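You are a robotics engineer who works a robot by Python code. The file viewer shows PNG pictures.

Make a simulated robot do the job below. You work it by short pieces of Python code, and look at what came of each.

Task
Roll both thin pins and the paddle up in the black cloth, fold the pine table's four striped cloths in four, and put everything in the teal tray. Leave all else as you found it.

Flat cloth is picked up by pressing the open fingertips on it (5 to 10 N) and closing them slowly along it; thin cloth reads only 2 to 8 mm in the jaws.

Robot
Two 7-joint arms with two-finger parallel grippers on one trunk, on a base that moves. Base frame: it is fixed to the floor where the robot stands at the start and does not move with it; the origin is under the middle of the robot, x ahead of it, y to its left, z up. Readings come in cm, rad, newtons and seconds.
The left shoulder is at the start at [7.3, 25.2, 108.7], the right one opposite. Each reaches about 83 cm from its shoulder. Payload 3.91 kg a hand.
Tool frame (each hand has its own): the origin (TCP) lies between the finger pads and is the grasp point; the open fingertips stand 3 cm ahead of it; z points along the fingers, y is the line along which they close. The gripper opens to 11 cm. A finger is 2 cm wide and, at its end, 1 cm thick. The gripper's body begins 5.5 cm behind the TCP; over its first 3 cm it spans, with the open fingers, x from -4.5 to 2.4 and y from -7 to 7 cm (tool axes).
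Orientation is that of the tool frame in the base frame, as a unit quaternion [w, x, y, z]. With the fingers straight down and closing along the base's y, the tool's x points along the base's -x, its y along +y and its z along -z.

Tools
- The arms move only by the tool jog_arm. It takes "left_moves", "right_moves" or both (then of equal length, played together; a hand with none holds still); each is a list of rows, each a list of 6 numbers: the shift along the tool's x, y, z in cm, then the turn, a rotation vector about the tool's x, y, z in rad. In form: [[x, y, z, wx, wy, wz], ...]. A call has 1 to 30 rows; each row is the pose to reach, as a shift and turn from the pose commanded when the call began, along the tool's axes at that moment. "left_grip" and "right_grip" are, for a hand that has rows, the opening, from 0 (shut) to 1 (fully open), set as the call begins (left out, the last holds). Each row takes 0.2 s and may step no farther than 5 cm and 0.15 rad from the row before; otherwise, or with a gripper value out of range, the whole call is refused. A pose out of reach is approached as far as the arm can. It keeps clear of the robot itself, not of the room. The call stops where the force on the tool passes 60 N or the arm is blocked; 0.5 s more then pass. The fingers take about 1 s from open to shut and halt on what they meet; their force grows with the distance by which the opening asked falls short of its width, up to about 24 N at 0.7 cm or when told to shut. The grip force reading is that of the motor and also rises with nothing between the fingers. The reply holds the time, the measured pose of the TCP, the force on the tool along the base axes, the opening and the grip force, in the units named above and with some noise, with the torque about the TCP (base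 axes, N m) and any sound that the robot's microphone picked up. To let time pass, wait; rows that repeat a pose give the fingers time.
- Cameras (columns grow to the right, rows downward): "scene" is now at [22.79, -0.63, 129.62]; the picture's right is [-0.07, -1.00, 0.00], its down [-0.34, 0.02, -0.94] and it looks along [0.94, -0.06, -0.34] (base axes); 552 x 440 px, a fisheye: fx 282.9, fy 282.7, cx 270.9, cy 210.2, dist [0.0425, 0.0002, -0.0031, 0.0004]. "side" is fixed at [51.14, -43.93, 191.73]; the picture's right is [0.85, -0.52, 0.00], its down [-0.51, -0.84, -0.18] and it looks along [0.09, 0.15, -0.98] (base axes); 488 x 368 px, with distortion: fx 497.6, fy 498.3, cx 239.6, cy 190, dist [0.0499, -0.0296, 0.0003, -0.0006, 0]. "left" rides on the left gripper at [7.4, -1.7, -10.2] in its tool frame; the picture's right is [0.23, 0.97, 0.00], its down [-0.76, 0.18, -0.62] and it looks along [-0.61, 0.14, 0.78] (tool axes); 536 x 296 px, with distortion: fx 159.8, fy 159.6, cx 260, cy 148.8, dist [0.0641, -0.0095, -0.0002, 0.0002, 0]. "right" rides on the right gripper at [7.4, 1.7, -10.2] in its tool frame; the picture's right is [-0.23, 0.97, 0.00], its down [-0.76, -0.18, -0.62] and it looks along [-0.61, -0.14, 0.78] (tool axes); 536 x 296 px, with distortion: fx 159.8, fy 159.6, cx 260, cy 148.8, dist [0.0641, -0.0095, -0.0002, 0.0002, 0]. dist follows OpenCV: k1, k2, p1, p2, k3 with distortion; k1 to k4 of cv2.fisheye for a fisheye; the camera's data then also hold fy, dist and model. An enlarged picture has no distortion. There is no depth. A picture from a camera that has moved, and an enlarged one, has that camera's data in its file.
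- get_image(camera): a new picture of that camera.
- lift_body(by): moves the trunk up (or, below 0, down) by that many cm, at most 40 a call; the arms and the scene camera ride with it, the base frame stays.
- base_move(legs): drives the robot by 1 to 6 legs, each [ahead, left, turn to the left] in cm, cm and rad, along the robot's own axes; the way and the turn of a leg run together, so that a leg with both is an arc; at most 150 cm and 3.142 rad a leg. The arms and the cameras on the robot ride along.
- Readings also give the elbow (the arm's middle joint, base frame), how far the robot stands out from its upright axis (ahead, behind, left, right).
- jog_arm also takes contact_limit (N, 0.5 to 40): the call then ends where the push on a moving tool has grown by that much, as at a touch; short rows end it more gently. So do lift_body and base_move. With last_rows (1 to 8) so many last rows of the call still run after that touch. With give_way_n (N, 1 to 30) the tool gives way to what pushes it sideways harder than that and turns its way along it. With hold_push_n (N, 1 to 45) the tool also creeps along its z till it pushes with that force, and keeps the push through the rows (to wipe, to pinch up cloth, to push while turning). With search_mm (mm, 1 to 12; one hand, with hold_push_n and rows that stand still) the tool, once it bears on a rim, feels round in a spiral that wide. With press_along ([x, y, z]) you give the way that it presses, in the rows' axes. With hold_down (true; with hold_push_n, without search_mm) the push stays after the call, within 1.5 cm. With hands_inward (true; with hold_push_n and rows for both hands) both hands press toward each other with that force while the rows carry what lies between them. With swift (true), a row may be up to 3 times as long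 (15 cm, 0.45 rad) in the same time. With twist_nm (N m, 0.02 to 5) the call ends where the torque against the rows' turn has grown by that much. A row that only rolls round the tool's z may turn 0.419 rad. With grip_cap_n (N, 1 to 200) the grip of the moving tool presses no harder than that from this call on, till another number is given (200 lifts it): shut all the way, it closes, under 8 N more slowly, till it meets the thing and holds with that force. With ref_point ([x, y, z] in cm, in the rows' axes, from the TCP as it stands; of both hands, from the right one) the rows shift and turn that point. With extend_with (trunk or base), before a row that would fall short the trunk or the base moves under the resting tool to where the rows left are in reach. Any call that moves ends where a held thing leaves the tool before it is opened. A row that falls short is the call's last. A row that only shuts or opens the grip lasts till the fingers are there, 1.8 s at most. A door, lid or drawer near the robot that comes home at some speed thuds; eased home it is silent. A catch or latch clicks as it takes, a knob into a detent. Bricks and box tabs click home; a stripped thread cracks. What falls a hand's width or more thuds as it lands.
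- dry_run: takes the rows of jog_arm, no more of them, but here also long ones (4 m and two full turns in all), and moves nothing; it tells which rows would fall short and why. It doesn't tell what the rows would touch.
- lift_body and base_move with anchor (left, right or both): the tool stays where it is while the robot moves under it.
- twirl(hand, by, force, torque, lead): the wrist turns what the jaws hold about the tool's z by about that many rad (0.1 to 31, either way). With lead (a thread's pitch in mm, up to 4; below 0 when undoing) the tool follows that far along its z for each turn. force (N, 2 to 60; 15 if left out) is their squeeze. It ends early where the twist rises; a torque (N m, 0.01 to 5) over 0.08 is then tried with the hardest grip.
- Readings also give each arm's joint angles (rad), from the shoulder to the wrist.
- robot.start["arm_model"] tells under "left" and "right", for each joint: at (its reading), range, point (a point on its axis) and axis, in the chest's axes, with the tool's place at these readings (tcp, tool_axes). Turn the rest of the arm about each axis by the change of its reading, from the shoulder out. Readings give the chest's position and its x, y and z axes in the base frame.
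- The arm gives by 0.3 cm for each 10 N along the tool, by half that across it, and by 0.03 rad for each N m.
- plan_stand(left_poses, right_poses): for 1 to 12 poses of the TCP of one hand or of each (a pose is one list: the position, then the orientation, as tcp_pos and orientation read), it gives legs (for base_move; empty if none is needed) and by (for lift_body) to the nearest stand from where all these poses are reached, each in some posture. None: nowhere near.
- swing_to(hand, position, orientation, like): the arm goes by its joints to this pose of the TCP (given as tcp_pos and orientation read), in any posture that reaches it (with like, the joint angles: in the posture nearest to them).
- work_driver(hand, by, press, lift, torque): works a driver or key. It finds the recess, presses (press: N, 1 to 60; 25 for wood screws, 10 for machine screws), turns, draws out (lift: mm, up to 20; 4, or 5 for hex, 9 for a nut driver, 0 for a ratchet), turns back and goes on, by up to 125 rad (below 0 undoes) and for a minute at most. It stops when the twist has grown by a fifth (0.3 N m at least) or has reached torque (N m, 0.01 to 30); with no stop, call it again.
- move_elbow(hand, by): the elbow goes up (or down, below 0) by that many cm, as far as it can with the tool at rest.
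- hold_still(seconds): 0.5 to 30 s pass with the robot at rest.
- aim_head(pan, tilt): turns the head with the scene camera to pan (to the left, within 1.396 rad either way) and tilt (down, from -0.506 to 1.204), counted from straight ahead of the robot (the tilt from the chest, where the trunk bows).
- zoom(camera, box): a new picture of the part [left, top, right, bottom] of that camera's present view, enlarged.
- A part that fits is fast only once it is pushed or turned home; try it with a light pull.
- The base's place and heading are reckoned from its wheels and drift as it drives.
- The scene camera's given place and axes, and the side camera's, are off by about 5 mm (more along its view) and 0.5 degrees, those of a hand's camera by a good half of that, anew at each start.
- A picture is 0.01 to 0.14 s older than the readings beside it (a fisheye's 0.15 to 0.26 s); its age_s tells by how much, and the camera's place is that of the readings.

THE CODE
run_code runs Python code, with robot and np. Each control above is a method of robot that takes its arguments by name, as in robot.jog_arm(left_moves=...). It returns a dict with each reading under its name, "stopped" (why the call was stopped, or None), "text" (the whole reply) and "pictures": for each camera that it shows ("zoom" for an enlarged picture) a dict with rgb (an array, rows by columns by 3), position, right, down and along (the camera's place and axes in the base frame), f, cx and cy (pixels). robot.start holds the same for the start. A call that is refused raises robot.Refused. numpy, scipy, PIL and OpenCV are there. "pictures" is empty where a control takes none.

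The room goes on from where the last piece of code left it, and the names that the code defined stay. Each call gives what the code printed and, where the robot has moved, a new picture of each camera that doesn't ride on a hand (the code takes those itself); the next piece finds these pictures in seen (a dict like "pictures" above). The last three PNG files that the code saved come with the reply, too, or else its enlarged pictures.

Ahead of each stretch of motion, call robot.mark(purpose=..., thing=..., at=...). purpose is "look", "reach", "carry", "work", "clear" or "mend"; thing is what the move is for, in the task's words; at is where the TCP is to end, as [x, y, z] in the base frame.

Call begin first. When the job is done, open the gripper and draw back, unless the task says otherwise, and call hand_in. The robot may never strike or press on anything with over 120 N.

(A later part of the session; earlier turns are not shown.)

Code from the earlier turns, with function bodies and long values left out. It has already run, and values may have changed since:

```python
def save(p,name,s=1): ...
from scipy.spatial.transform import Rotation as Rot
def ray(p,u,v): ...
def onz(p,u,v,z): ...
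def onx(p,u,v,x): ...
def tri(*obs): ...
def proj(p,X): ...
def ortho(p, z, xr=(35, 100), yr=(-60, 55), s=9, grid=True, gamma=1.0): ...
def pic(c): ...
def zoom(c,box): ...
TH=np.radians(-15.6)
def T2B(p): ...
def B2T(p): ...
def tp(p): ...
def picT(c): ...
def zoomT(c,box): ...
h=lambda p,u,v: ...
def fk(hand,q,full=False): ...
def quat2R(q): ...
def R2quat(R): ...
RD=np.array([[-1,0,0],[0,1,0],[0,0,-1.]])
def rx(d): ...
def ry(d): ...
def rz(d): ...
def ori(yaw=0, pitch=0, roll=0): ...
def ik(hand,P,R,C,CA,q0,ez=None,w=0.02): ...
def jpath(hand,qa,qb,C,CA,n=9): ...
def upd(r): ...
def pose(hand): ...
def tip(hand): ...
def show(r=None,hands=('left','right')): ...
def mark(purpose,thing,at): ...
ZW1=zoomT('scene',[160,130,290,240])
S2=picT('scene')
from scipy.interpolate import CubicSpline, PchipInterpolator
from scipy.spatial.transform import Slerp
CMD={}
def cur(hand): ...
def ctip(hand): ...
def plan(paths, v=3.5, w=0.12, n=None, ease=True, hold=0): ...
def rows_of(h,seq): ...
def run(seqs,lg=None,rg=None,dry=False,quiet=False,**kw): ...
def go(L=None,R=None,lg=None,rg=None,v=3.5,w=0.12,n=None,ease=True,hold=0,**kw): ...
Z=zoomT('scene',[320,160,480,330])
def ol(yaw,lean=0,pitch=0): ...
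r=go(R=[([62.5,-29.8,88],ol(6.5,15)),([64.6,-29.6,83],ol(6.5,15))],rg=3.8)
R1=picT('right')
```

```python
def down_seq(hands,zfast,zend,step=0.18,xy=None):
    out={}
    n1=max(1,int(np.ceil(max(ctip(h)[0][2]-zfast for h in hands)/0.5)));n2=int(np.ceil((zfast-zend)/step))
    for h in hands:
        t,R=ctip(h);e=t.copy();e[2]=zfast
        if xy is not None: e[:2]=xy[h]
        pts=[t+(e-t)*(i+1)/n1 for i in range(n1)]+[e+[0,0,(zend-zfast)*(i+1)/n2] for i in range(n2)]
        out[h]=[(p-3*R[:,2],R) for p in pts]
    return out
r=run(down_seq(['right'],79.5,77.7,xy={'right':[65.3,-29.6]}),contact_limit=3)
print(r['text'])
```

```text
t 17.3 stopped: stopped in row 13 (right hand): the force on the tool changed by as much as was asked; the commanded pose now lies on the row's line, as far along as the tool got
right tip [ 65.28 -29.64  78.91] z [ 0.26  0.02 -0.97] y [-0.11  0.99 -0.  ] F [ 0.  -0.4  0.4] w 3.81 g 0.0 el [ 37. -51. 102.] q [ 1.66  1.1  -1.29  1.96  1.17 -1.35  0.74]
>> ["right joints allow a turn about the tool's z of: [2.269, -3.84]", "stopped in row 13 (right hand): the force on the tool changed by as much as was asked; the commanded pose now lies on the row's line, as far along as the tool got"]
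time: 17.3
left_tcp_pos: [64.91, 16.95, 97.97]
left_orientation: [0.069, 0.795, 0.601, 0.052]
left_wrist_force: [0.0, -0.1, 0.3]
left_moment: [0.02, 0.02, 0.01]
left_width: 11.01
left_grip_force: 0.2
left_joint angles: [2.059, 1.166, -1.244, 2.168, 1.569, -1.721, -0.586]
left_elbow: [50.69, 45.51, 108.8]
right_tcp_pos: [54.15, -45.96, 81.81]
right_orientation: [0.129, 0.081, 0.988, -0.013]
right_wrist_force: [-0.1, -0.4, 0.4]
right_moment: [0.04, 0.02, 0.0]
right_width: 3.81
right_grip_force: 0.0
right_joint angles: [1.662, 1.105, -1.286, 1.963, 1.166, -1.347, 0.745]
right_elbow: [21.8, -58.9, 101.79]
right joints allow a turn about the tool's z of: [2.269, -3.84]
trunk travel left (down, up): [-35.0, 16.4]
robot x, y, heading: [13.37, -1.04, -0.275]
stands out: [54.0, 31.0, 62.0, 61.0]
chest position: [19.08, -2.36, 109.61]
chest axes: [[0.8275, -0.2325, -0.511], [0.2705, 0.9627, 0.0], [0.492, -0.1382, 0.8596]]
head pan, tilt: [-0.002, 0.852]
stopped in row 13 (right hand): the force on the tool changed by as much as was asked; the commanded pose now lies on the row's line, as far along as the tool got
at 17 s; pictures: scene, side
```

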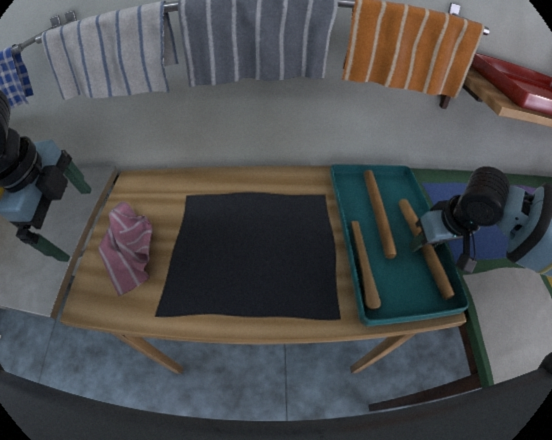

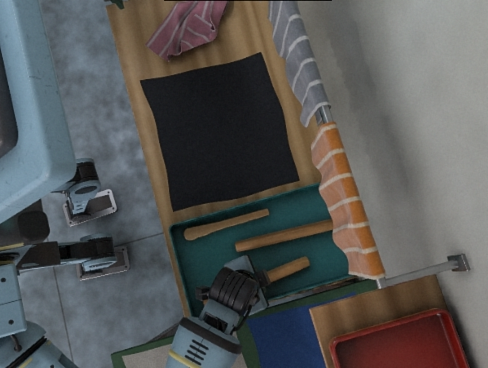

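```python
def grip(lg=None,rg=None,n=1,dz=0,**kw):
    seqs={}
    for h,g in(('left',lg),('right',rg)):
        if g is not None:
            P,R=cur(h);seqs[h]=[(P+[0,0,dz],R)]*n
    return run(seqs,lg,rg,**kw)
r=grip(rg=0,dz=0.3,n=3)
mark('carry','thin pin',[71.1,6.3,81.8])
r=go(R=[([65.3,-28.5,84.5],ol(8,15)),([66,-15,87],ol(45,15)),([70,2,85],ol(85,15)),([71.1,7.1,80.3],ol(90,15))])
Z=zoomT('scene',[140,170,370,340]);save(ortho(Z,80.7,(48,85),(-13,27),22,gamma=0.7),'a.png')
R1=picT('right');save(ortho(R1,80.7,(48,85),(-13,27),22,gamma=0.7),'b.png')
```

```text
t 18.0 stopped: None
right tip [ 65.18 -29.6   79.15] z [ 0.25  0.03 -0.97] y [-0.11  0.99  0.  ] F [ 0.1 -0.2 -0.2] w 2.34 g 23.6 el [ 37. -51. 102.] q [ 1.66  1.11 -1.28  1.97  1.18 -1.35  0.74]
>> ["right joints allow a turn about the tool's z of: [2.269, -3.84]"]
t 21.9 stopped: None
right tip [70.82  7.1  80.35] z [ 0.    0.26 -0.96] y [-1.  0. -0.] F [ 0.6 -0.2 -0.7] w 2.32 g 24.2 el [ 53. -24. 101.] q [ 1.85  0.13 -1.37  1.23  1.4  -1.4  -0.52]
>> ["right joints allow a turn about the tool's z of: [3.84, -2.443]"]
at 22 s; pictures: scene, side, a.png, b.png
```

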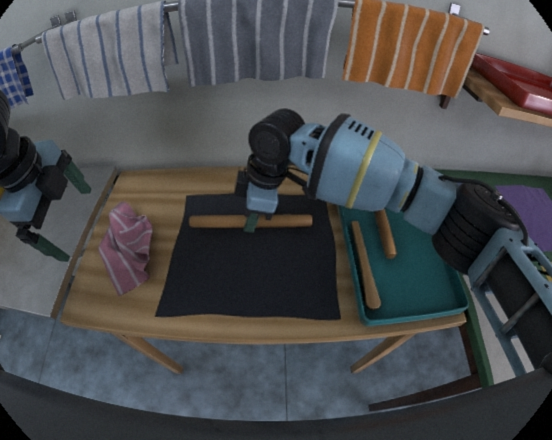

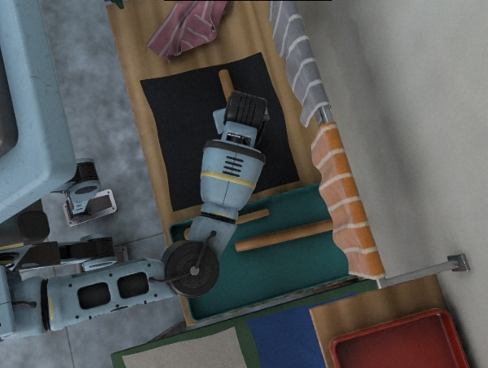

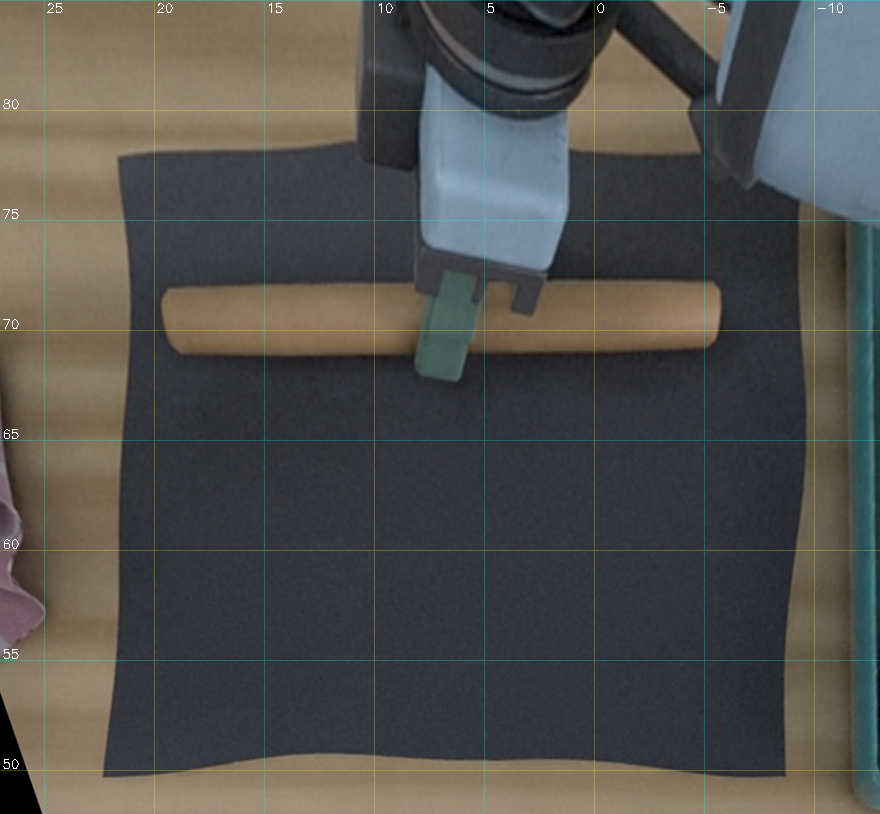

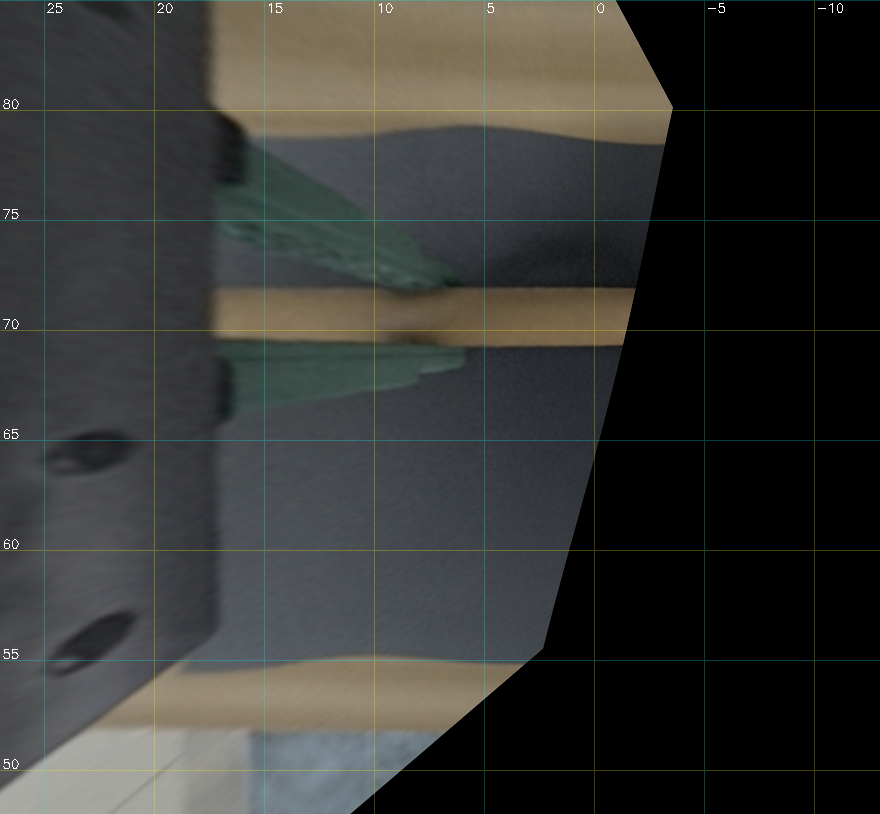

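```python
r=run(down_seq(['right'],79.7,78.3,step=0.15),contact_limit=2)
r=grip(rg=3.5)
mark('reach','thin pin',[73.9,-21.65,85.8])
r=go(R=[([70.8,6.6,83.5],ol(90,15)),([69.5,-5,85.5],ol(55,18)),([71.5,-19,85],ol(5,22)),([74.3,-21.65,82.5],ol(-2.2,22))])
Z=zoomT('scene',[140,170,370,340]);save(ortho(Z,79.7,(48,85),(-13,27),22,gamma=0.7),'a.png')
R1=picT('right');save(ortho(R1,79.9,(60,92),(-35,-10),22),'b.png')
```

```text
t 24.8 stopped: stopped in row 12 (right hand): the force on the tool changed by as much as was asked; the commanded pose now lies on the row's line, as far along as the tool got
right tip [70.87  7.16 78.7 ] z [ 0.    0.26 -0.97] y [-1.  0. -0.] F [0.6 0.5 1. ] w 2.32 g 23.8 el [ 53. -24. 100.] q [ 1.82  0.13 -1.38  1.21  1.38 -1.38 -0.54]
>> ["right joints allow a turn about the tool's z of: [3.665, -2.443]", "stopped in row 12 (right hand): the force on the tool changed by as much as was asked; the commanded pose now lies on the row's line, as far along as the tool got"]
t 25.4 stopped: None
right tip [70.87  7.16 78.71] z [ 0.    0.26 -0.97] y [-1.  0. -0.] F [ 0.3 -0.   0.2] w 3.52 g 0.0 el [ 53. -24. 100.] q [ 1.82  0.13 -1.38  1.21  1.38 -1.38 -0.54]
>> ["right joints allow a turn about the tool's z of: [3.665, -2.443]"]
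t 29.2 stopped: None
right tip [ 74.47 -21.68  82.31] z [ 0.37 -0.01 -0.93] y [0.03 1.   0.01] F [ 0.2 -0.2 -0.3] w 3.52 g 0.1 el [ 45. -44. 100.] q [ 1.74  0.78 -1.24  1.73  1.03 -1.44  0.93]
>> ["right joints allow a turn about the tool's z of: [3.316, -4.014]"]
at 29 s; pictures: scene, side, a.png, b.png
```

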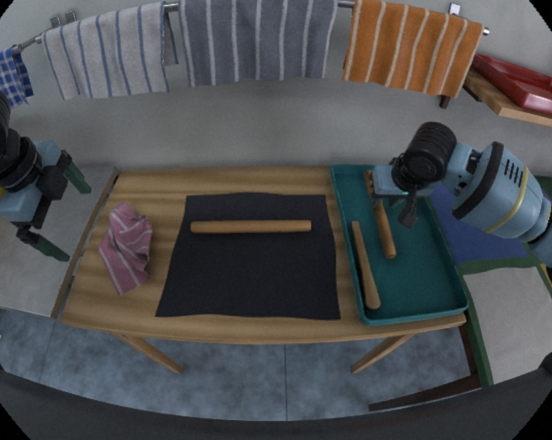

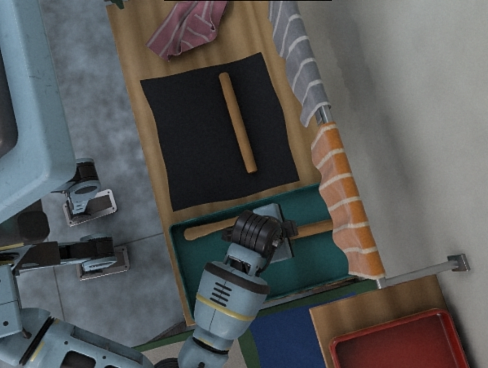

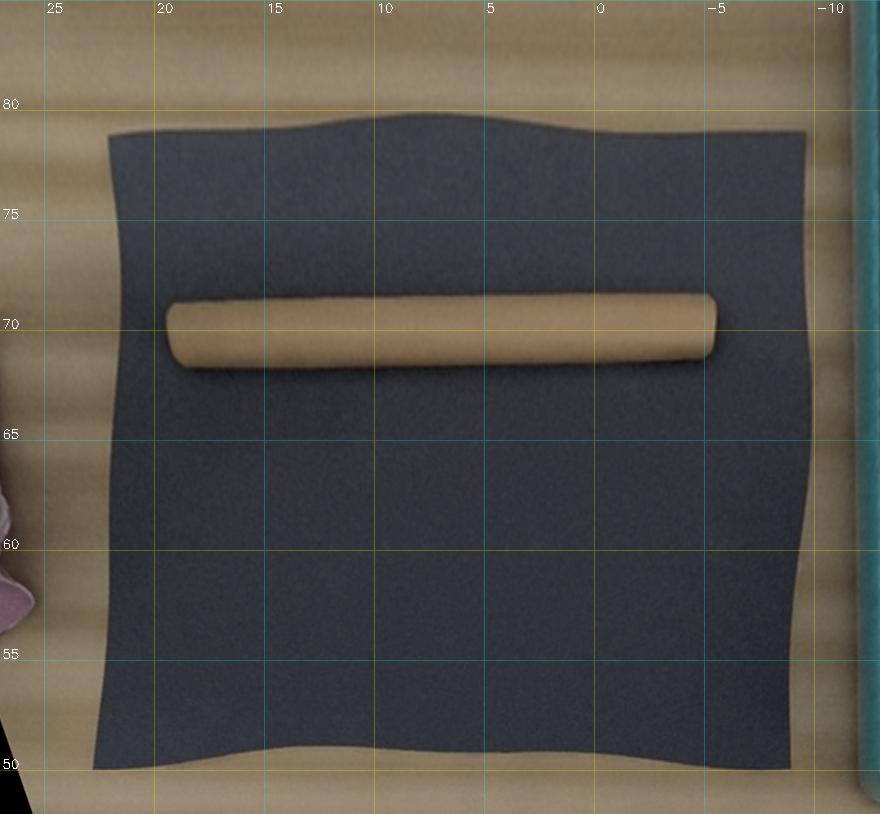

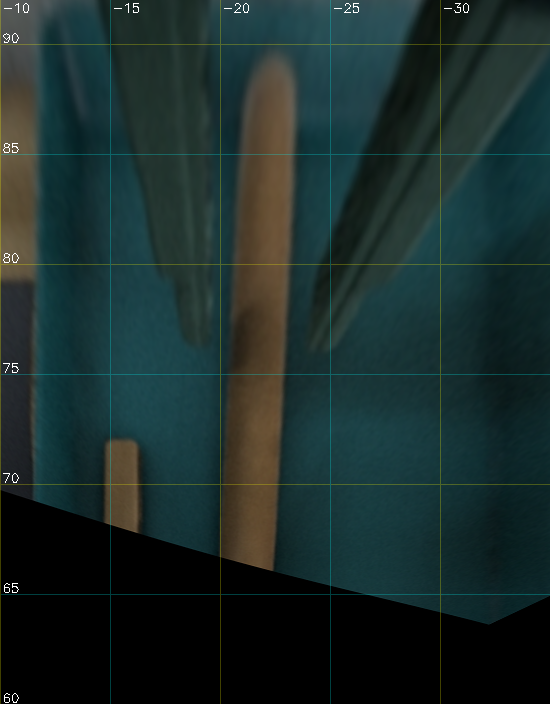

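```python
mark('reach','thin pin',[74.1,-21.55,82.1])
r=go(R=[([75.2,-21.55,79.3],ol(-2.6,22))],v=1.5)
r=grip(rg=0)
mark('carry','thin pin',[66.6,6.1,81.5])
r=go(R=[([73.5,-21,83.5],ol(0,22)),([68,-12,86.5],ol(35,22)),([66.5,2,85],ol(85,22)),([66.7,7.4,80.4],ol(90.5,22))])
Z=zoomT('scene',[140,170,370,340]);save(ortho(Z,79.5,(48,85),(-13,27),22,gamma=0.7),'a.png')
R1=picT('right');save(ortho(R1,79.5,(55,85),(-13,27),22,gamma=0.7),'b.png')
```

```text
t 30.3 stopped: None
right tip [ 75.4  -21.59  79.13] z [ 0.37 -0.01 -0.93] y [0.04 1.   0.01] F [-0.1 -0.1 -0.3] w 3.52 g 0.1 el [ 45. -43.  99.] q [ 1.7   0.75 -1.26  1.67  0.98 -1.38  0.93]
>> ["right joints allow a turn about the tool's z of: [3.142, -4.014]"]
t 30.9 stopped: None
right tip [ 75.4  -21.58  79.15] z [ 0.37 -0.01 -0.93] y [0.04 1.   0.01] F [-0.1 -0.2 -0.1] w 2.34 g 24.1 el [ 45. -43.  99.] q [ 1.7   0.75 -1.26  1.67  0.98 -1.38  0.93]
>> ["right joints allow a turn about the tool's z of: [3.142, -4.014]"]
t 34.9 stopped: None
right tip [66.71  7.33 80.38] z [-0.01  0.38 -0.92] y [-1.   -0.02  0.  ] F [ 0.  -0.1 -0.6] w 2.32 g 23.7 el [ 52. -28.  98.] q [ 1.77  0.26 -1.34  1.48  1.4  -1.32 -0.44]
>> ["right joints allow a turn about the tool's z of: [3.491, -2.443]"]
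at 35 s; pictures: scene, side, a.png, b.png
```

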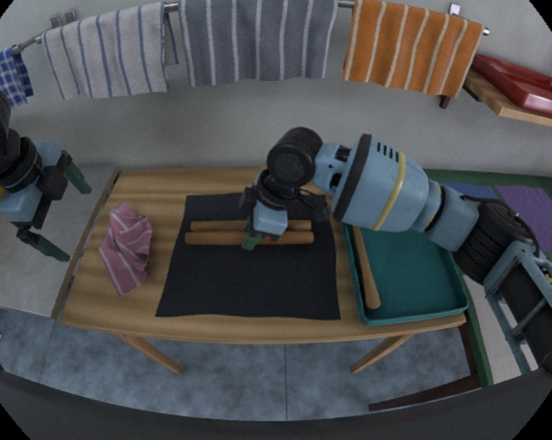

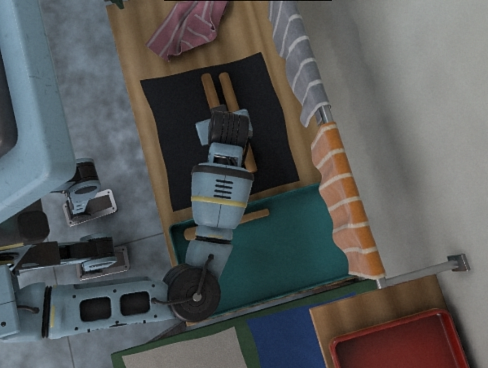

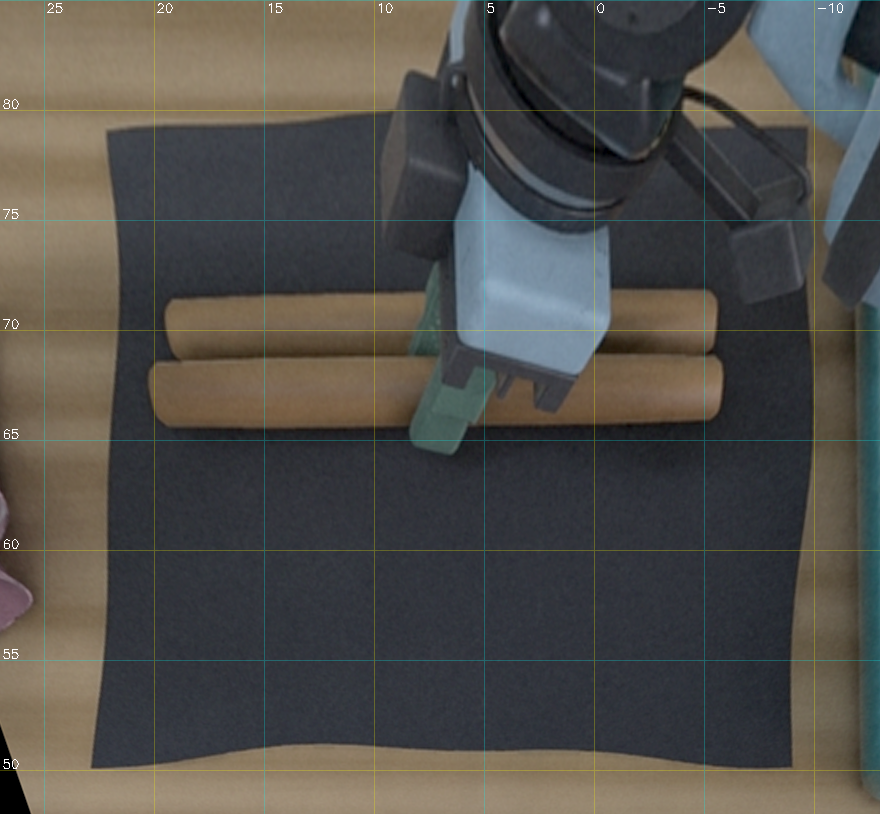

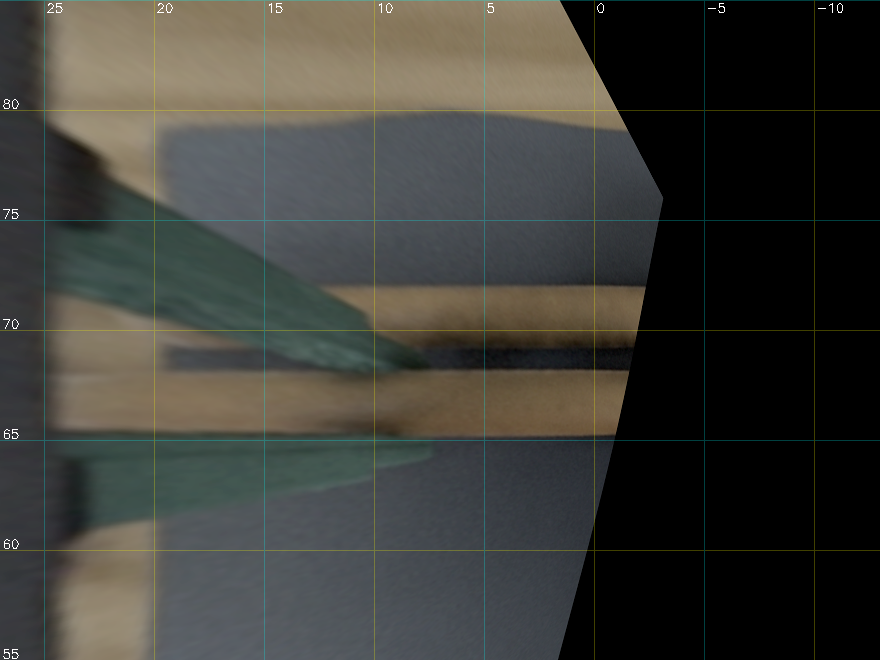

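```python
r=run(down_seq(['right'],79.4,78.3,step=0.15,xy={'right':[66.65,7.25]}),contact_limit=2)
r=grip(rg=2.85)
t,Rr_=ctip('right')
mark('work','thin pins',[69.2,6.1,81.8])
r=go(R=[(t+[0,0,3.2],Rr_)],v=2)
r=go(R=[([69.2,7.25,81.3],Rr_),([69.2,7.25,79.0],Rr_)],rg=8.6,v=1.1)
t0=r['time']
r=grip(rg=4.6,grip_cap_n=3);print(r['time']-t0)
Z=zoomT('scene',[140,170,370,340]);save(ortho(Z,79.5,(48,85),(-13,27),22,gamma=0.7),'a.png')
R1=picT('right');save(ortho(R1,79.5,(55,85),(-13,27),22,gamma=0.7),'b.png')
```

```text
t 37.1 stopped: stopped in row 9 (right hand): the force on the tool changed by as much as was asked; the commanded pose now lies on the row's line, as far along as the tool got
right tip [66.68  7.2  78.8 ] z [-0.01  0.38 -0.92] y [-1.   -0.02  0.  ] F [0.3 0.3 1. ] w 2.32 g 23.6 el [ 52. -28.  98.] q [ 1.75  0.26 -1.35  1.46  1.38 -1.3  -0.45]
>> ["right joints allow a turn about the tool's z of: [4.014, -2.443]", "stopped in row 9 (right hand): the force on the tool changed by as much as was asked; the commanded pose now lies on the row's line, as far along as the tool got"]
t 37.7 stopped: None
right tip [66.69  7.2  78.8 ] z [-0.    0.38 -0.93] y [-1.   -0.01 -0.  ] F [ 0.2 -0.1  0.2] w 2.82 g 0.1 el [ 52. -28.  98.] q [ 1.75  0.26 -1.35  1.46  1.38 -1.3  -0.45]
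>> ["right joints allow a turn about the tool's z of: [4.014, -2.443]"]
t 38.9 stopped: None
right tip [66.67  7.16 82.04] z [-0.    0.38 -0.93] y [-1.   -0.01 -0.  ] F [0.1 0.  0.2] w 2.82 g 0.1 el [ 52. -28.  99.] q [ 1.79  0.26 -1.31  1.49  1.41 -1.35 -0.43]
>> ["right joints allow a turn about the tool's z of: [3.491, -2.443]"]
t 40.3 stopped: None
right tip [69.17  7.29 79.03] z [-0.01  0.38 -0.92] y [-1.   -0.02  0.  ] F [ 0.3 -0.   0.3] w 8.59 g 0.1 el [ 52. -27.  98.] q [ 1.75  0.21 -1.32  1.34  1.39 -1.32 -0.54]
>> ["right joints allow a turn about the tool's z of: [4.014, -2.443]"]
t 43.1 stopped: None
right tip [69.18  7.22 79.07] z [-0.01  0.38 -0.92] y [-1.   -0.02  0.  ] F [ 0.2 -0.   0.3] w 4.82 g 5.1 el [ 52. -27.  98.] q [ 1.75  0.21 -1.32  1.34  1.39 -1.32 -0.54]
>> ["right joints allow a turn about the tool's z of: [4.014, -2.443]"]
2.8000000000000043
at 43 s; pictures: scene, side, a.png, b.png
```

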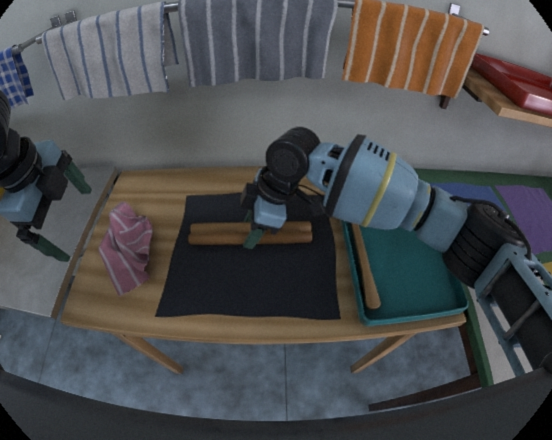

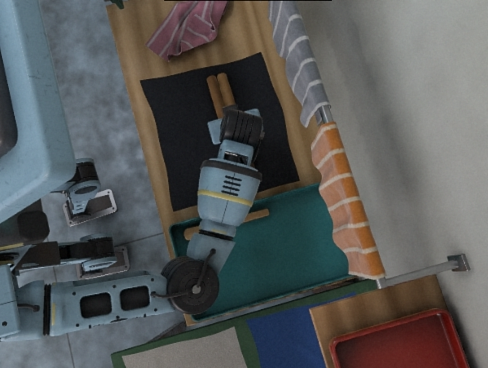

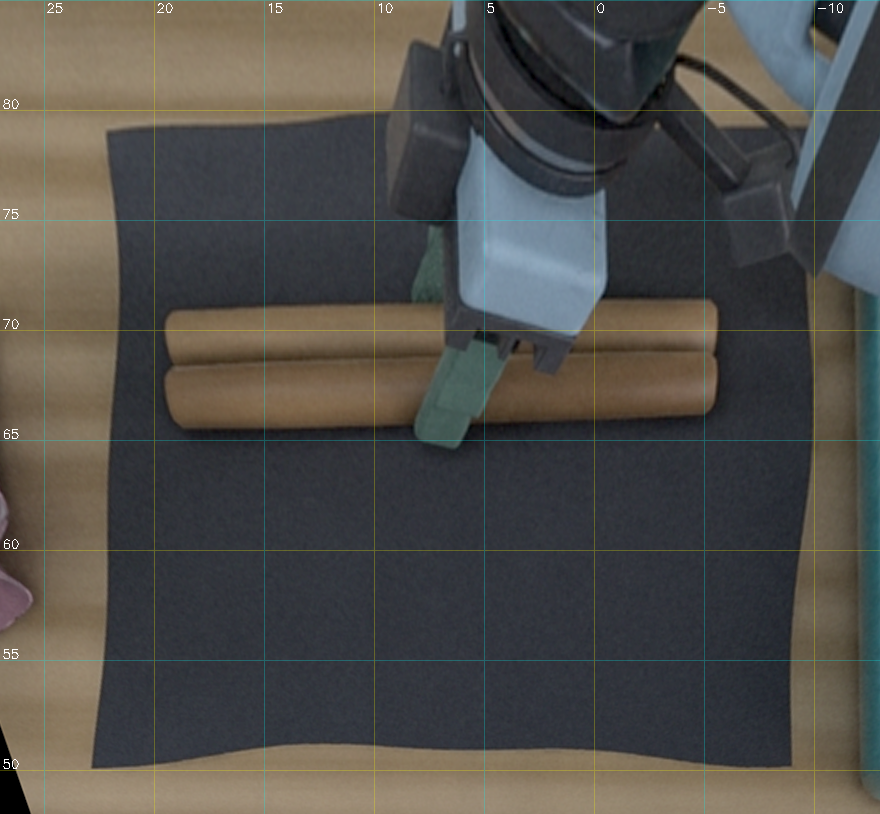

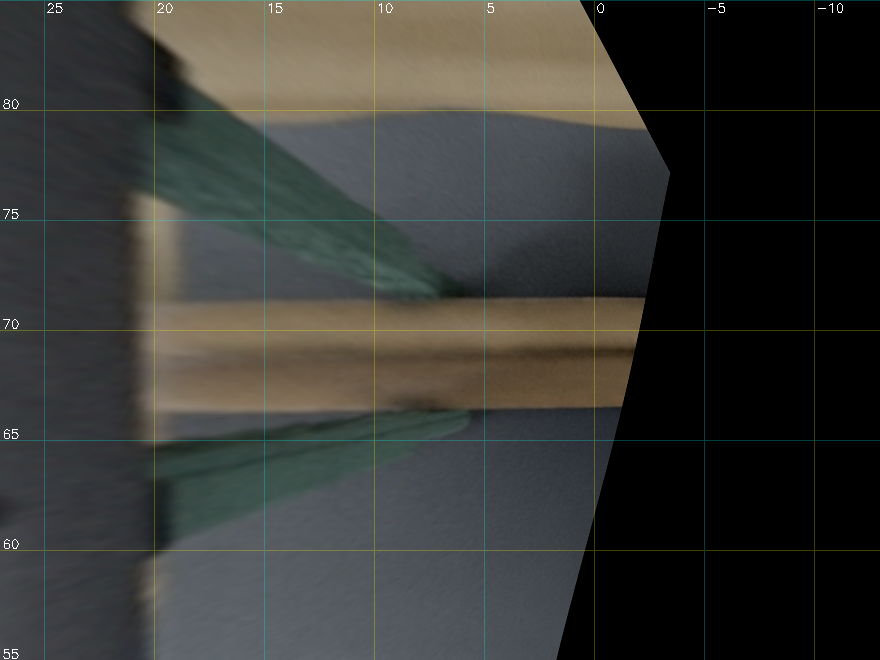

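```python
r=grip(rg=5.8,grip_cap_n=200)
t,Rr_=ctip('right')
mark('reach','paddle',[61.4,-15.5,85.4])
r=go(R=[(t+[0,-0.5,3.5],Rr_)],v=2.5)
r=go(R=[([65,-3,85.5],ol(55,15)),([61.8,-13.5,85],ol(8,10)),([61.8,-15.5,82.3],ol(0,8))],rg=3.0)
R1=picT('right');save(R1,'a.png',2);save(ortho(R1,79.3,(50,80),(-25,-5),28),'b.png')
Z=zoomT('scene',[140,170,370,340]);save(ortho(Z,79.5,(48,85),(-13,27),22,gamma=0.7),'c.png')
```

```text
t 43.7 stopped: None
right tip [69.18  7.22 79.02] z [-0.01  0.38 -0.92] y [-1.   -0.02  0.  ] F [0.2 0.1 0.3] w 5.79 g 0.1 el [ 52. -27.  98.] q [ 1.75  0.21 -1.32  1.34  1.39 -1.32 -0.54]
>> ["right joints allow a turn about the tool's z of: [4.014, -2.443]"]
t 44.7 stopped: None
right tip [69.13  6.71 82.51] z [-0.01  0.38 -0.93] y [-1.   -0.02  0.  ] F [ 0.  -0.1  0.3] w 5.79 g 0.0 el [ 52. -27. 100.] q [ 1.81  0.24 -1.31  1.38  1.44 -1.36 -0.51]
>> ["right joints allow a turn about the tool's z of: [3.491, -2.443]"]
t 48.1 stopped: None
right tip [ 61.73 -15.52  82.37] z [ 0.14 -0.   -0.99] y [ 0.01  1.   -0.  ] F [-0.1 -0.2 -0.2] w 3.01 g 0.1 el [ 46. -43. 100.] q [ 1.75  0.75 -1.28  2.03  1.22 -1.67  1.21]
>> ["right joints allow a turn about the tool's z of: [1.92, -4.189]"]
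at 48 s; pictures: scene, side, a.png, b.png, c.png
```

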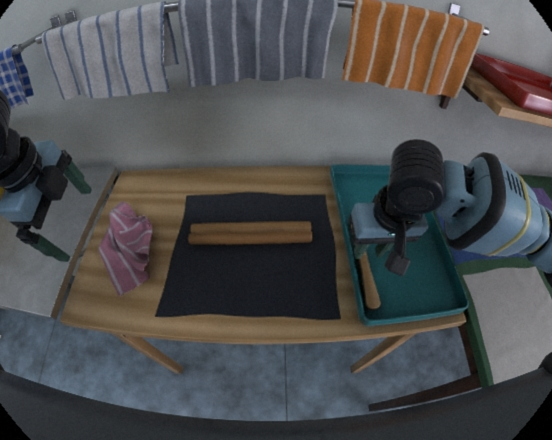

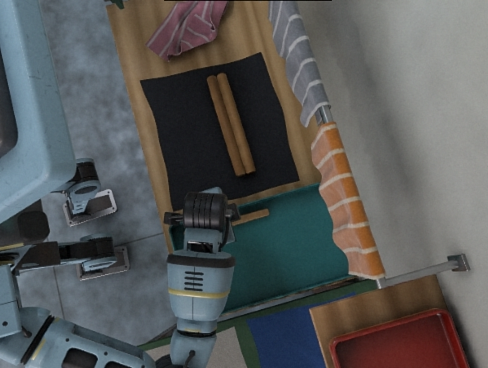

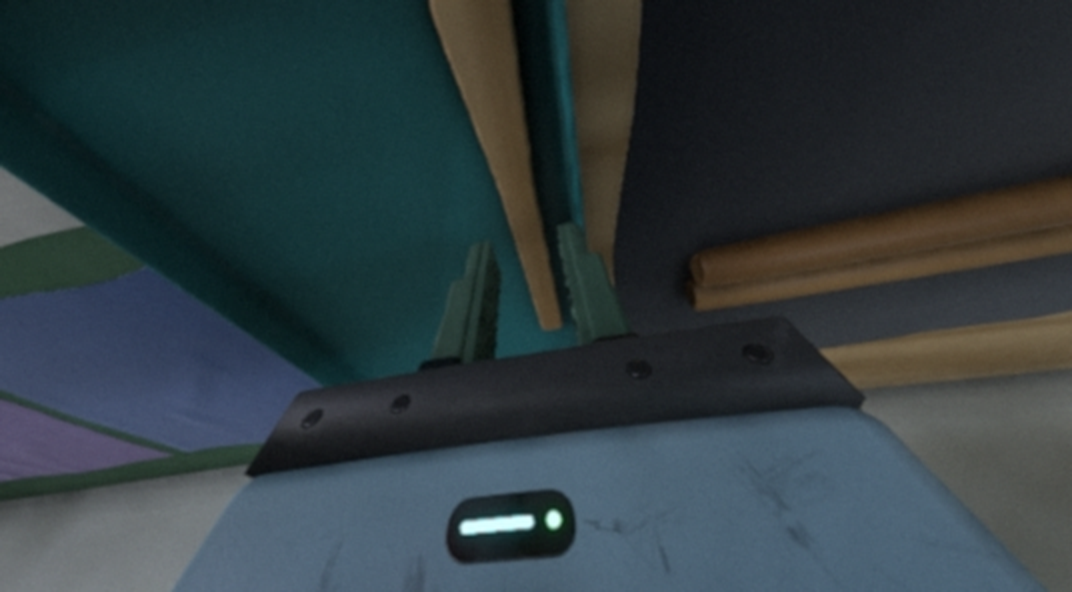

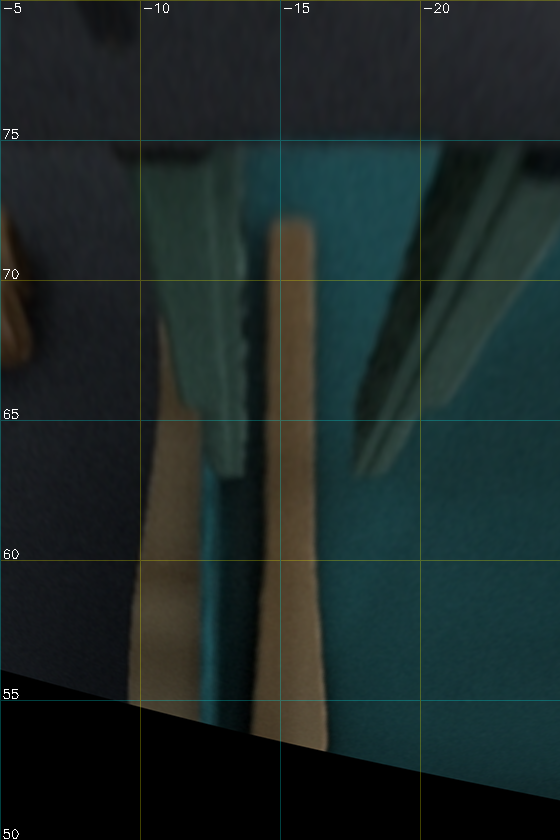

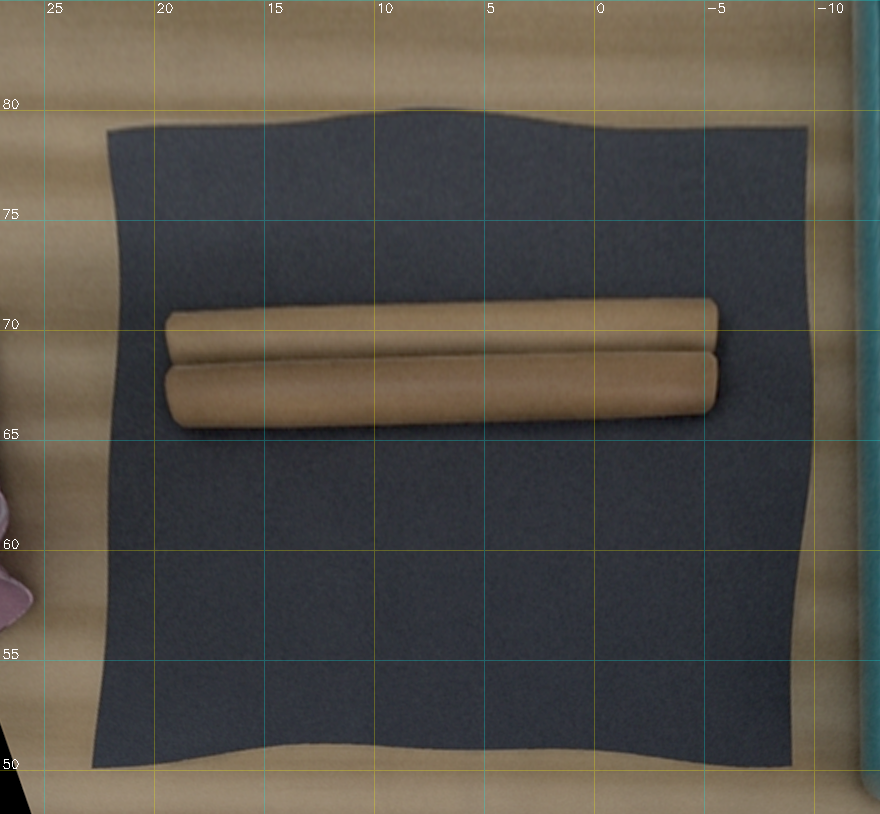

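```python
r=run(down_seq(['right'],79.4,78.3,step=0.15,xy={'right':[62.1,-15.55]}),contact_limit=2.5)
zt=tip('right')[2]
if zt<79.3:
    r=grip(rg=0,dz=0.08,n=2)
    zg=tip('right')[2]
    mark('carry','paddle',[69.1,6.5,84.5])
    r=go(R=[([62,-15.7,83.5],ol(0,8)),([64,-8,86.5],ol(35,8)),([68.5,4,85.5],ol(85,8)),([69.1,7.0,82.3],ol(91,8))])
    Z=zoomT('scene',[140,170,370,340]);save(ortho(Z,82.6,(48,85),(-13,27),22,gamma=0.7),'a.png')
    R1=picT('right');save(R1,'b.png',2)
```

```text
t 51.4 stopped: stopped in row 14 (right hand): the force on the tool changed by as much as was asked; the commanded pose now lies on the row's line, as far along as the tool got
right tip [ 62.04 -15.56  78.75] z [ 0.14 -0.01 -0.99] y [ 0.    1.   -0.01] F [-0.4 -0.4  0.3] w 3.01 g 0.1 el [ 45. -43.  99.] q [ 1.69  0.75 -1.31  2.    1.15 -1.61  1.19]
>> ["right joints allow a turn about the tool's z of: [2.094, -4.189]", "stopped in row 14 (right hand): the force on the tool changed by as much as was asked; the commanded pose now lies on the row's line, as far along as the tool got"]
t 52.1 stopped: None
right tip [ 62.04 -15.57  78.84] z [ 0.14 -0.01 -0.99] y [ 0.    1.   -0.01] F [-0.2 -0.3 -0.4] w 2.18 g 24.0 el [ 45. -43.  99.] q [ 1.69  0.75 -1.31  2.    1.15 -1.62  1.19]
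>> ["right joints allow a turn about the tool's z of: [2.094, -4.189]"]
t 56.0 stopped: None
right tip [69.1   7.07 82.31] z [-0.    0.14 -0.99] y [-1.   -0.02  0.  ] F [ 0.1 -0.3 -0.1] w 2.18 g 23.9 el [ 53. -23. 102.] q [ 1.89  0.09 -1.38  1.25  1.37 -1.54 -0.46]
>> ["right joints allow a turn about the tool's z of: [3.491, -2.443]"]
at 56 s; pictures: scene, side, a.png, b.png
```

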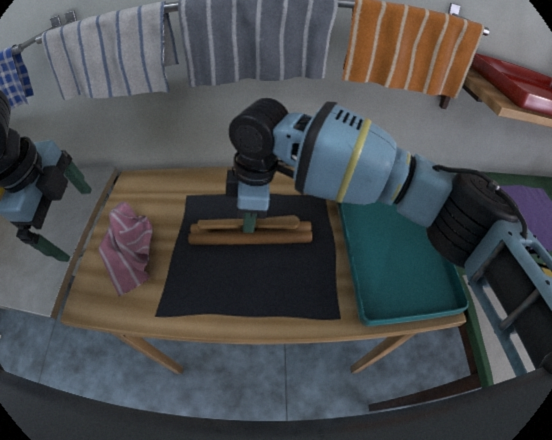

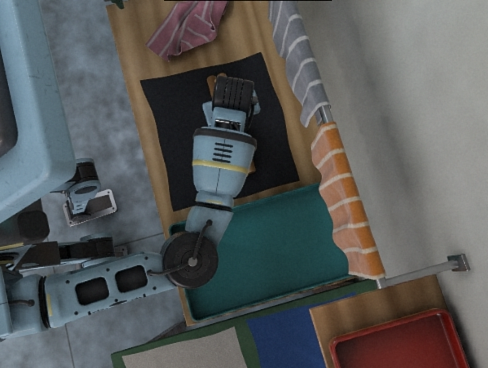

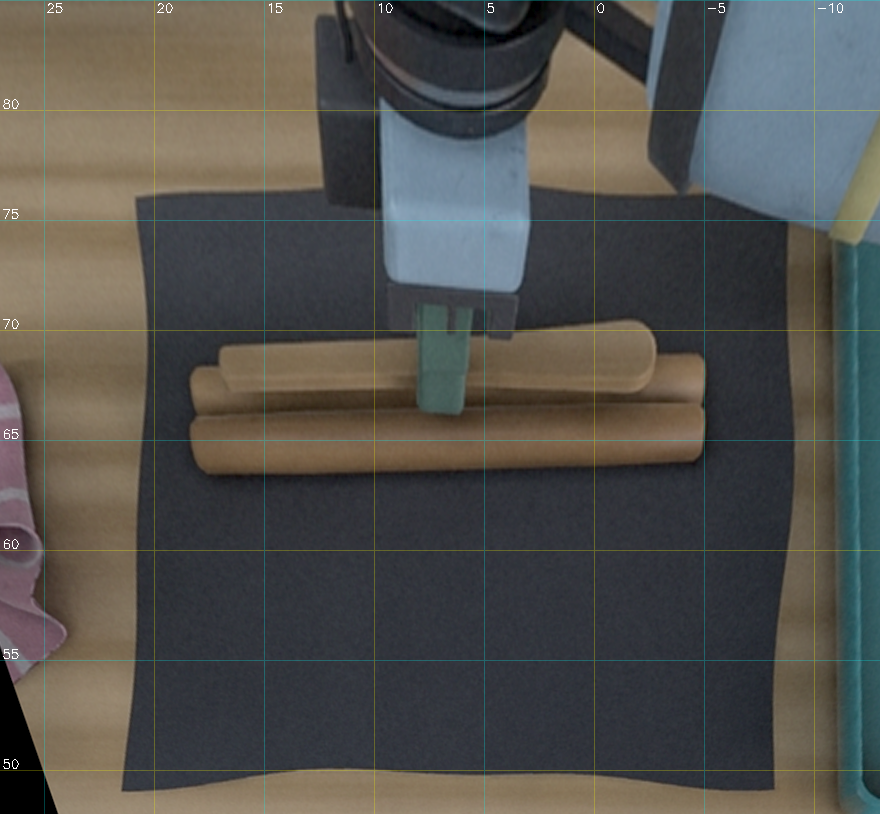

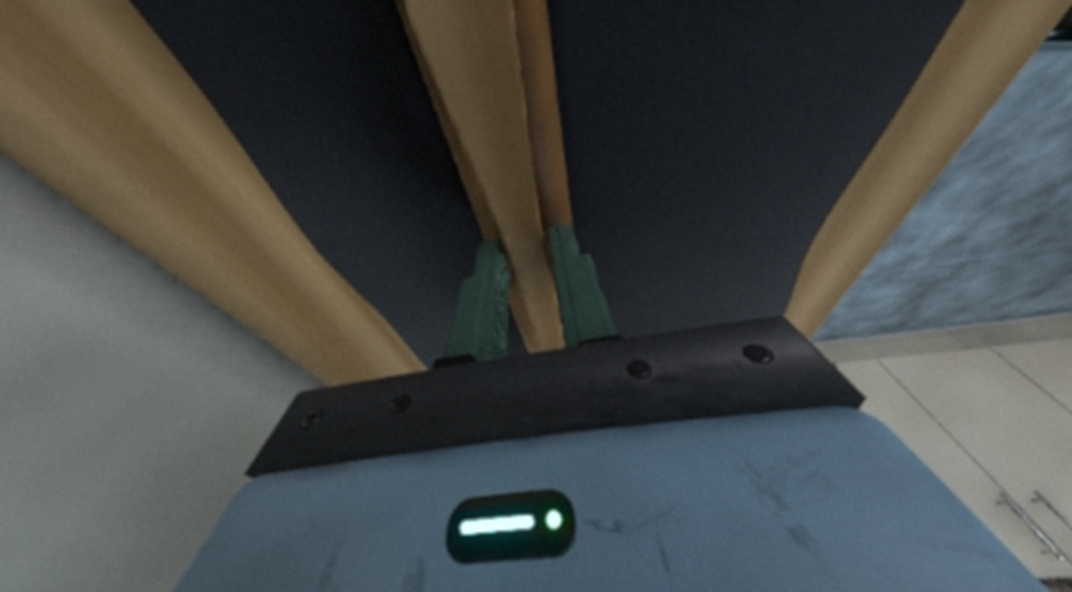

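```python
r=run(down_seq(['right'],81.6,80.95,step=0.15,xy={'right':[69.1,7.0]}),contact_limit=1.5)
r=grip(rg=2.9)
t,Rr_=ctip('right')
mark('reach','black cloth',[77.5,-3.5,85.5])
r=go(R=[(t+[0,-0.3,2.5],Rr_)],v=2.5)
VL,VR=15.6,-2.2
r=go(L=[([68,26,90],ol(-90,20)),([77.7,VL,82.5],ol(-90,25))],R=[([73,1.5,84.5],ol(90,18)),([77.7,VR,82.5],ol(90,25))],lg=3.0,rg=3.0)
Z=zoomT('scene',[140,130,370,340]);save(Z,'a.png',2)
save(np.hstack([ortho(picT('left'),78.2,(62,88),(5,28),22,gamma=0.7),ortho(picT('right'),78.2,(62,88),(-14,9),22,gamma=0.7)]),'b.png')
```

```text
t 57.7 stopped: None
right tip [69.1  7.  81. ] z [-0.    0.14 -0.99] y [-1.   -0.02  0.  ] F [-0.1 -0.1 -0.3] w 2.18 g 24.4 el [ 53. -23. 101.] q [ 1.87  0.09 -1.39  1.25  1.36 -1.52 -0.46]
>> ["right joints allow a turn about the tool's z of: [3.84, -2.443]"]
t 58.3 stopped: None
right tip [69.1  7.  81. ] z [-0.    0.14 -0.99] y [-1.   -0.02  0.  ] F [-0.1 -0.1  0.1] w 2.88 g 0.1 el [ 53. -23. 101.] q [ 1.87  0.09 -1.39  1.25  1.36 -1.52 -0.46]
>> ["right joints allow a turn about the tool's z of: [3.84, -2.443]"]
t 59.4 stopped: None
right tip [69.07  6.68 83.46] z [-0.    0.14 -0.99] y [-1.   -0.02  0.  ] F [-0.1 -0.2  0. ] w 2.88 g 0.1 el [ 54. -23. 102.] q [ 1.9   0.1  -1.36  1.27  1.38 -1.56 -0.45]
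>> ["right joints allow a turn about the tool's z of: [3.491, -2.443]"]
t 61.8 stopped: None
left tip [77.64 15.57 82.5 ] z [ 0.   -0.42 -0.91] y [ 1. -0.  0.] F [-0.1 -0.4  0.1] w 2.99 g 0.0 el [ 51.  40. 102.] q [ 1.85  0.47 -1.28  1.13  1.65 -1.37 -0.98]
right tip [77.68 -2.22 82.54] z [-0.    0.42 -0.91] y [-1.   -0.01  0.  ] F [ 0.3 -0.1  0.1] w 2.88 g 0.1 el [ 52. -29. 100.] q [ 1.82  0.28 -1.2   1.05  1.52 -1.4  -0.9 ]
>> ["left joints allow a turn about the tool's z of: [1.92, -4.014]", "right joints allow a turn about the tool's z of: [3.84, -2.094]"]
at 62 s; pictures: scene, side, a.png, b.png
```

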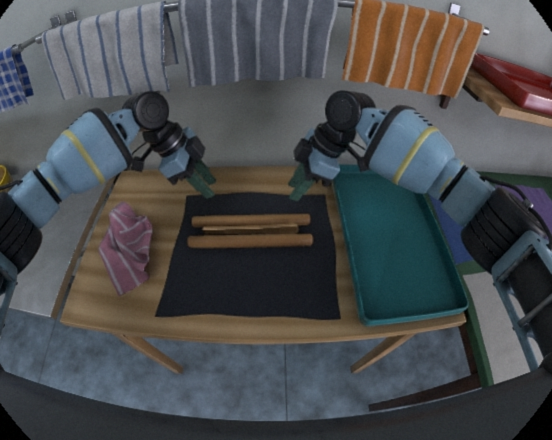

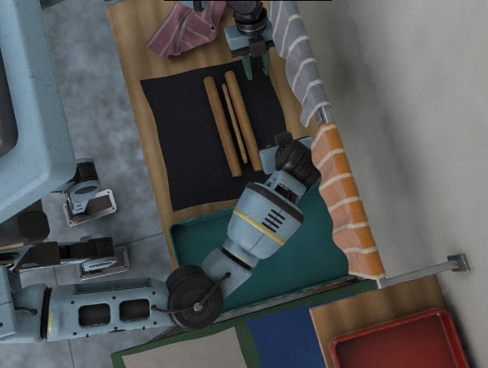

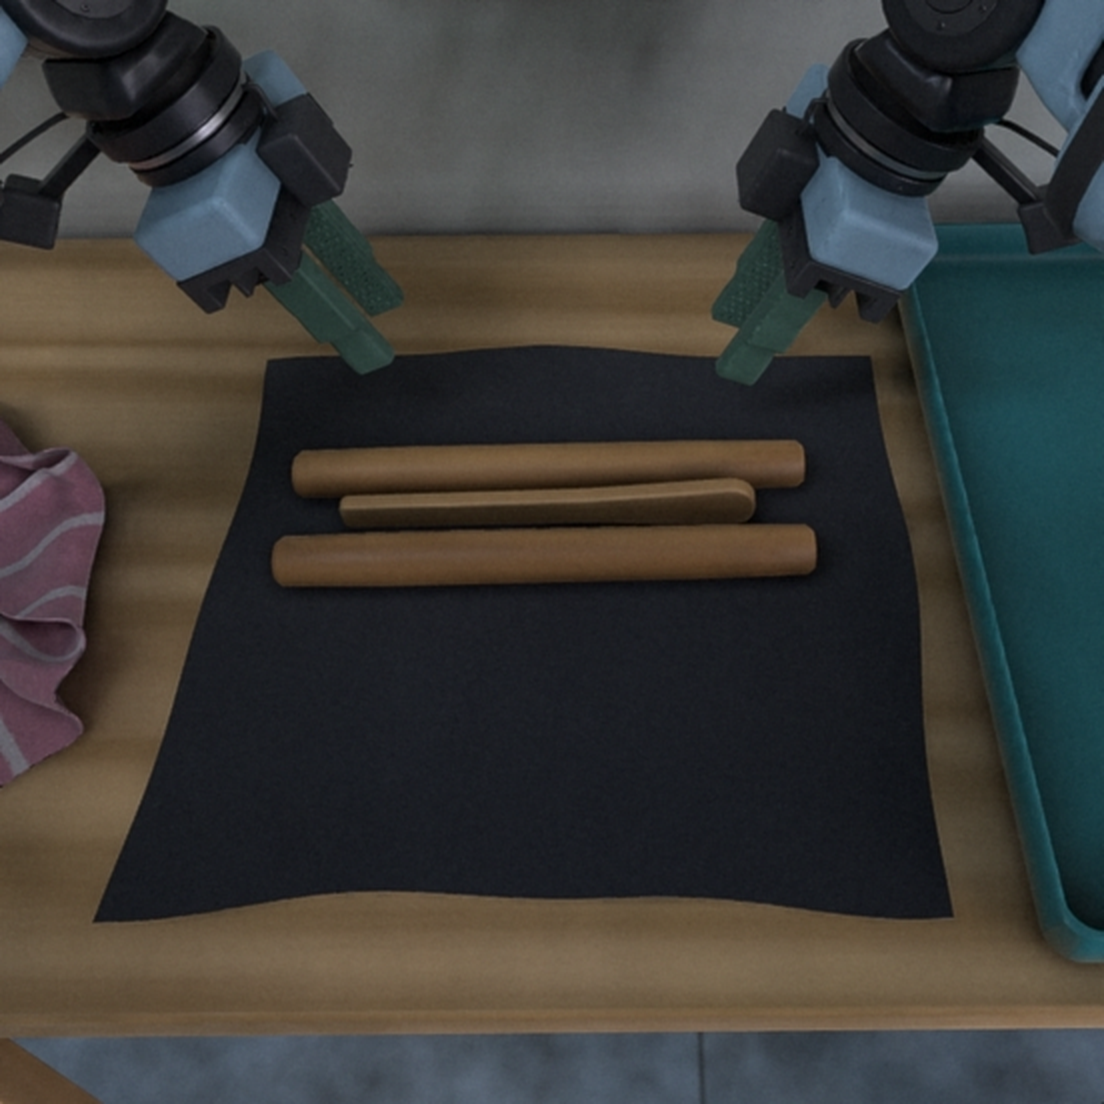

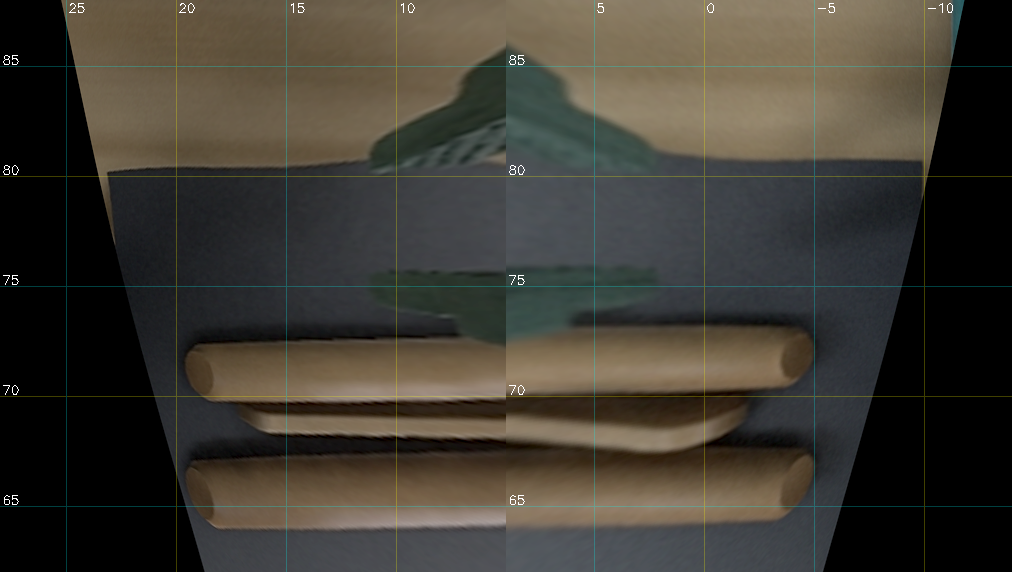

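```python
mark('mend','thin pins and paddle',[69.2,5,81.8])
r=go(R=[([71,3.5,83.5],ol(91,22)),([69.2,6.0,82],ol(91,22)),([69.2,6.2,79.0],ol(91,22))],rg=9.3,v=2.2)
r=grip(rg=5.3,grip_cap_n=3)
Z=zoomT('scene',[140,130,370,340]);save(Z,'a.png',2)
save(picT('right'),'b.png',2);save(picT('left'),'c.png',2)
```

```text
t 64.3 stopped: None
right tip [69.16  6.22 79.  ] z [-0.01  0.38 -0.93] y [-1.   -0.02  0.  ] F [ 0.2 -0.   0.2] w 9.33 g 0.1 el [ 52. -27.  98.] q [ 1.74  0.24 -1.29  1.36  1.38 -1.33 -0.55]
>> ["right joints allow a turn about the tool's z of: [4.014, -2.443]"]
t 67.3 stopped: None
right tip [69.21  6.27 79.09] z [-0.    0.38 -0.93] y [-1.   -0.02 -0.  ] F [0.4 0.1 1.9] w 5.68 g 9.3 el [ 52. -27.  98.] q [ 1.74  0.24 -1.29  1.36  1.38 -1.33 -0.55]
>> ["right joints allow a turn about the tool's z of: [4.014, -2.443]"]
at 67 s; pictures: scene, side, a.png, b.png, c.png
```

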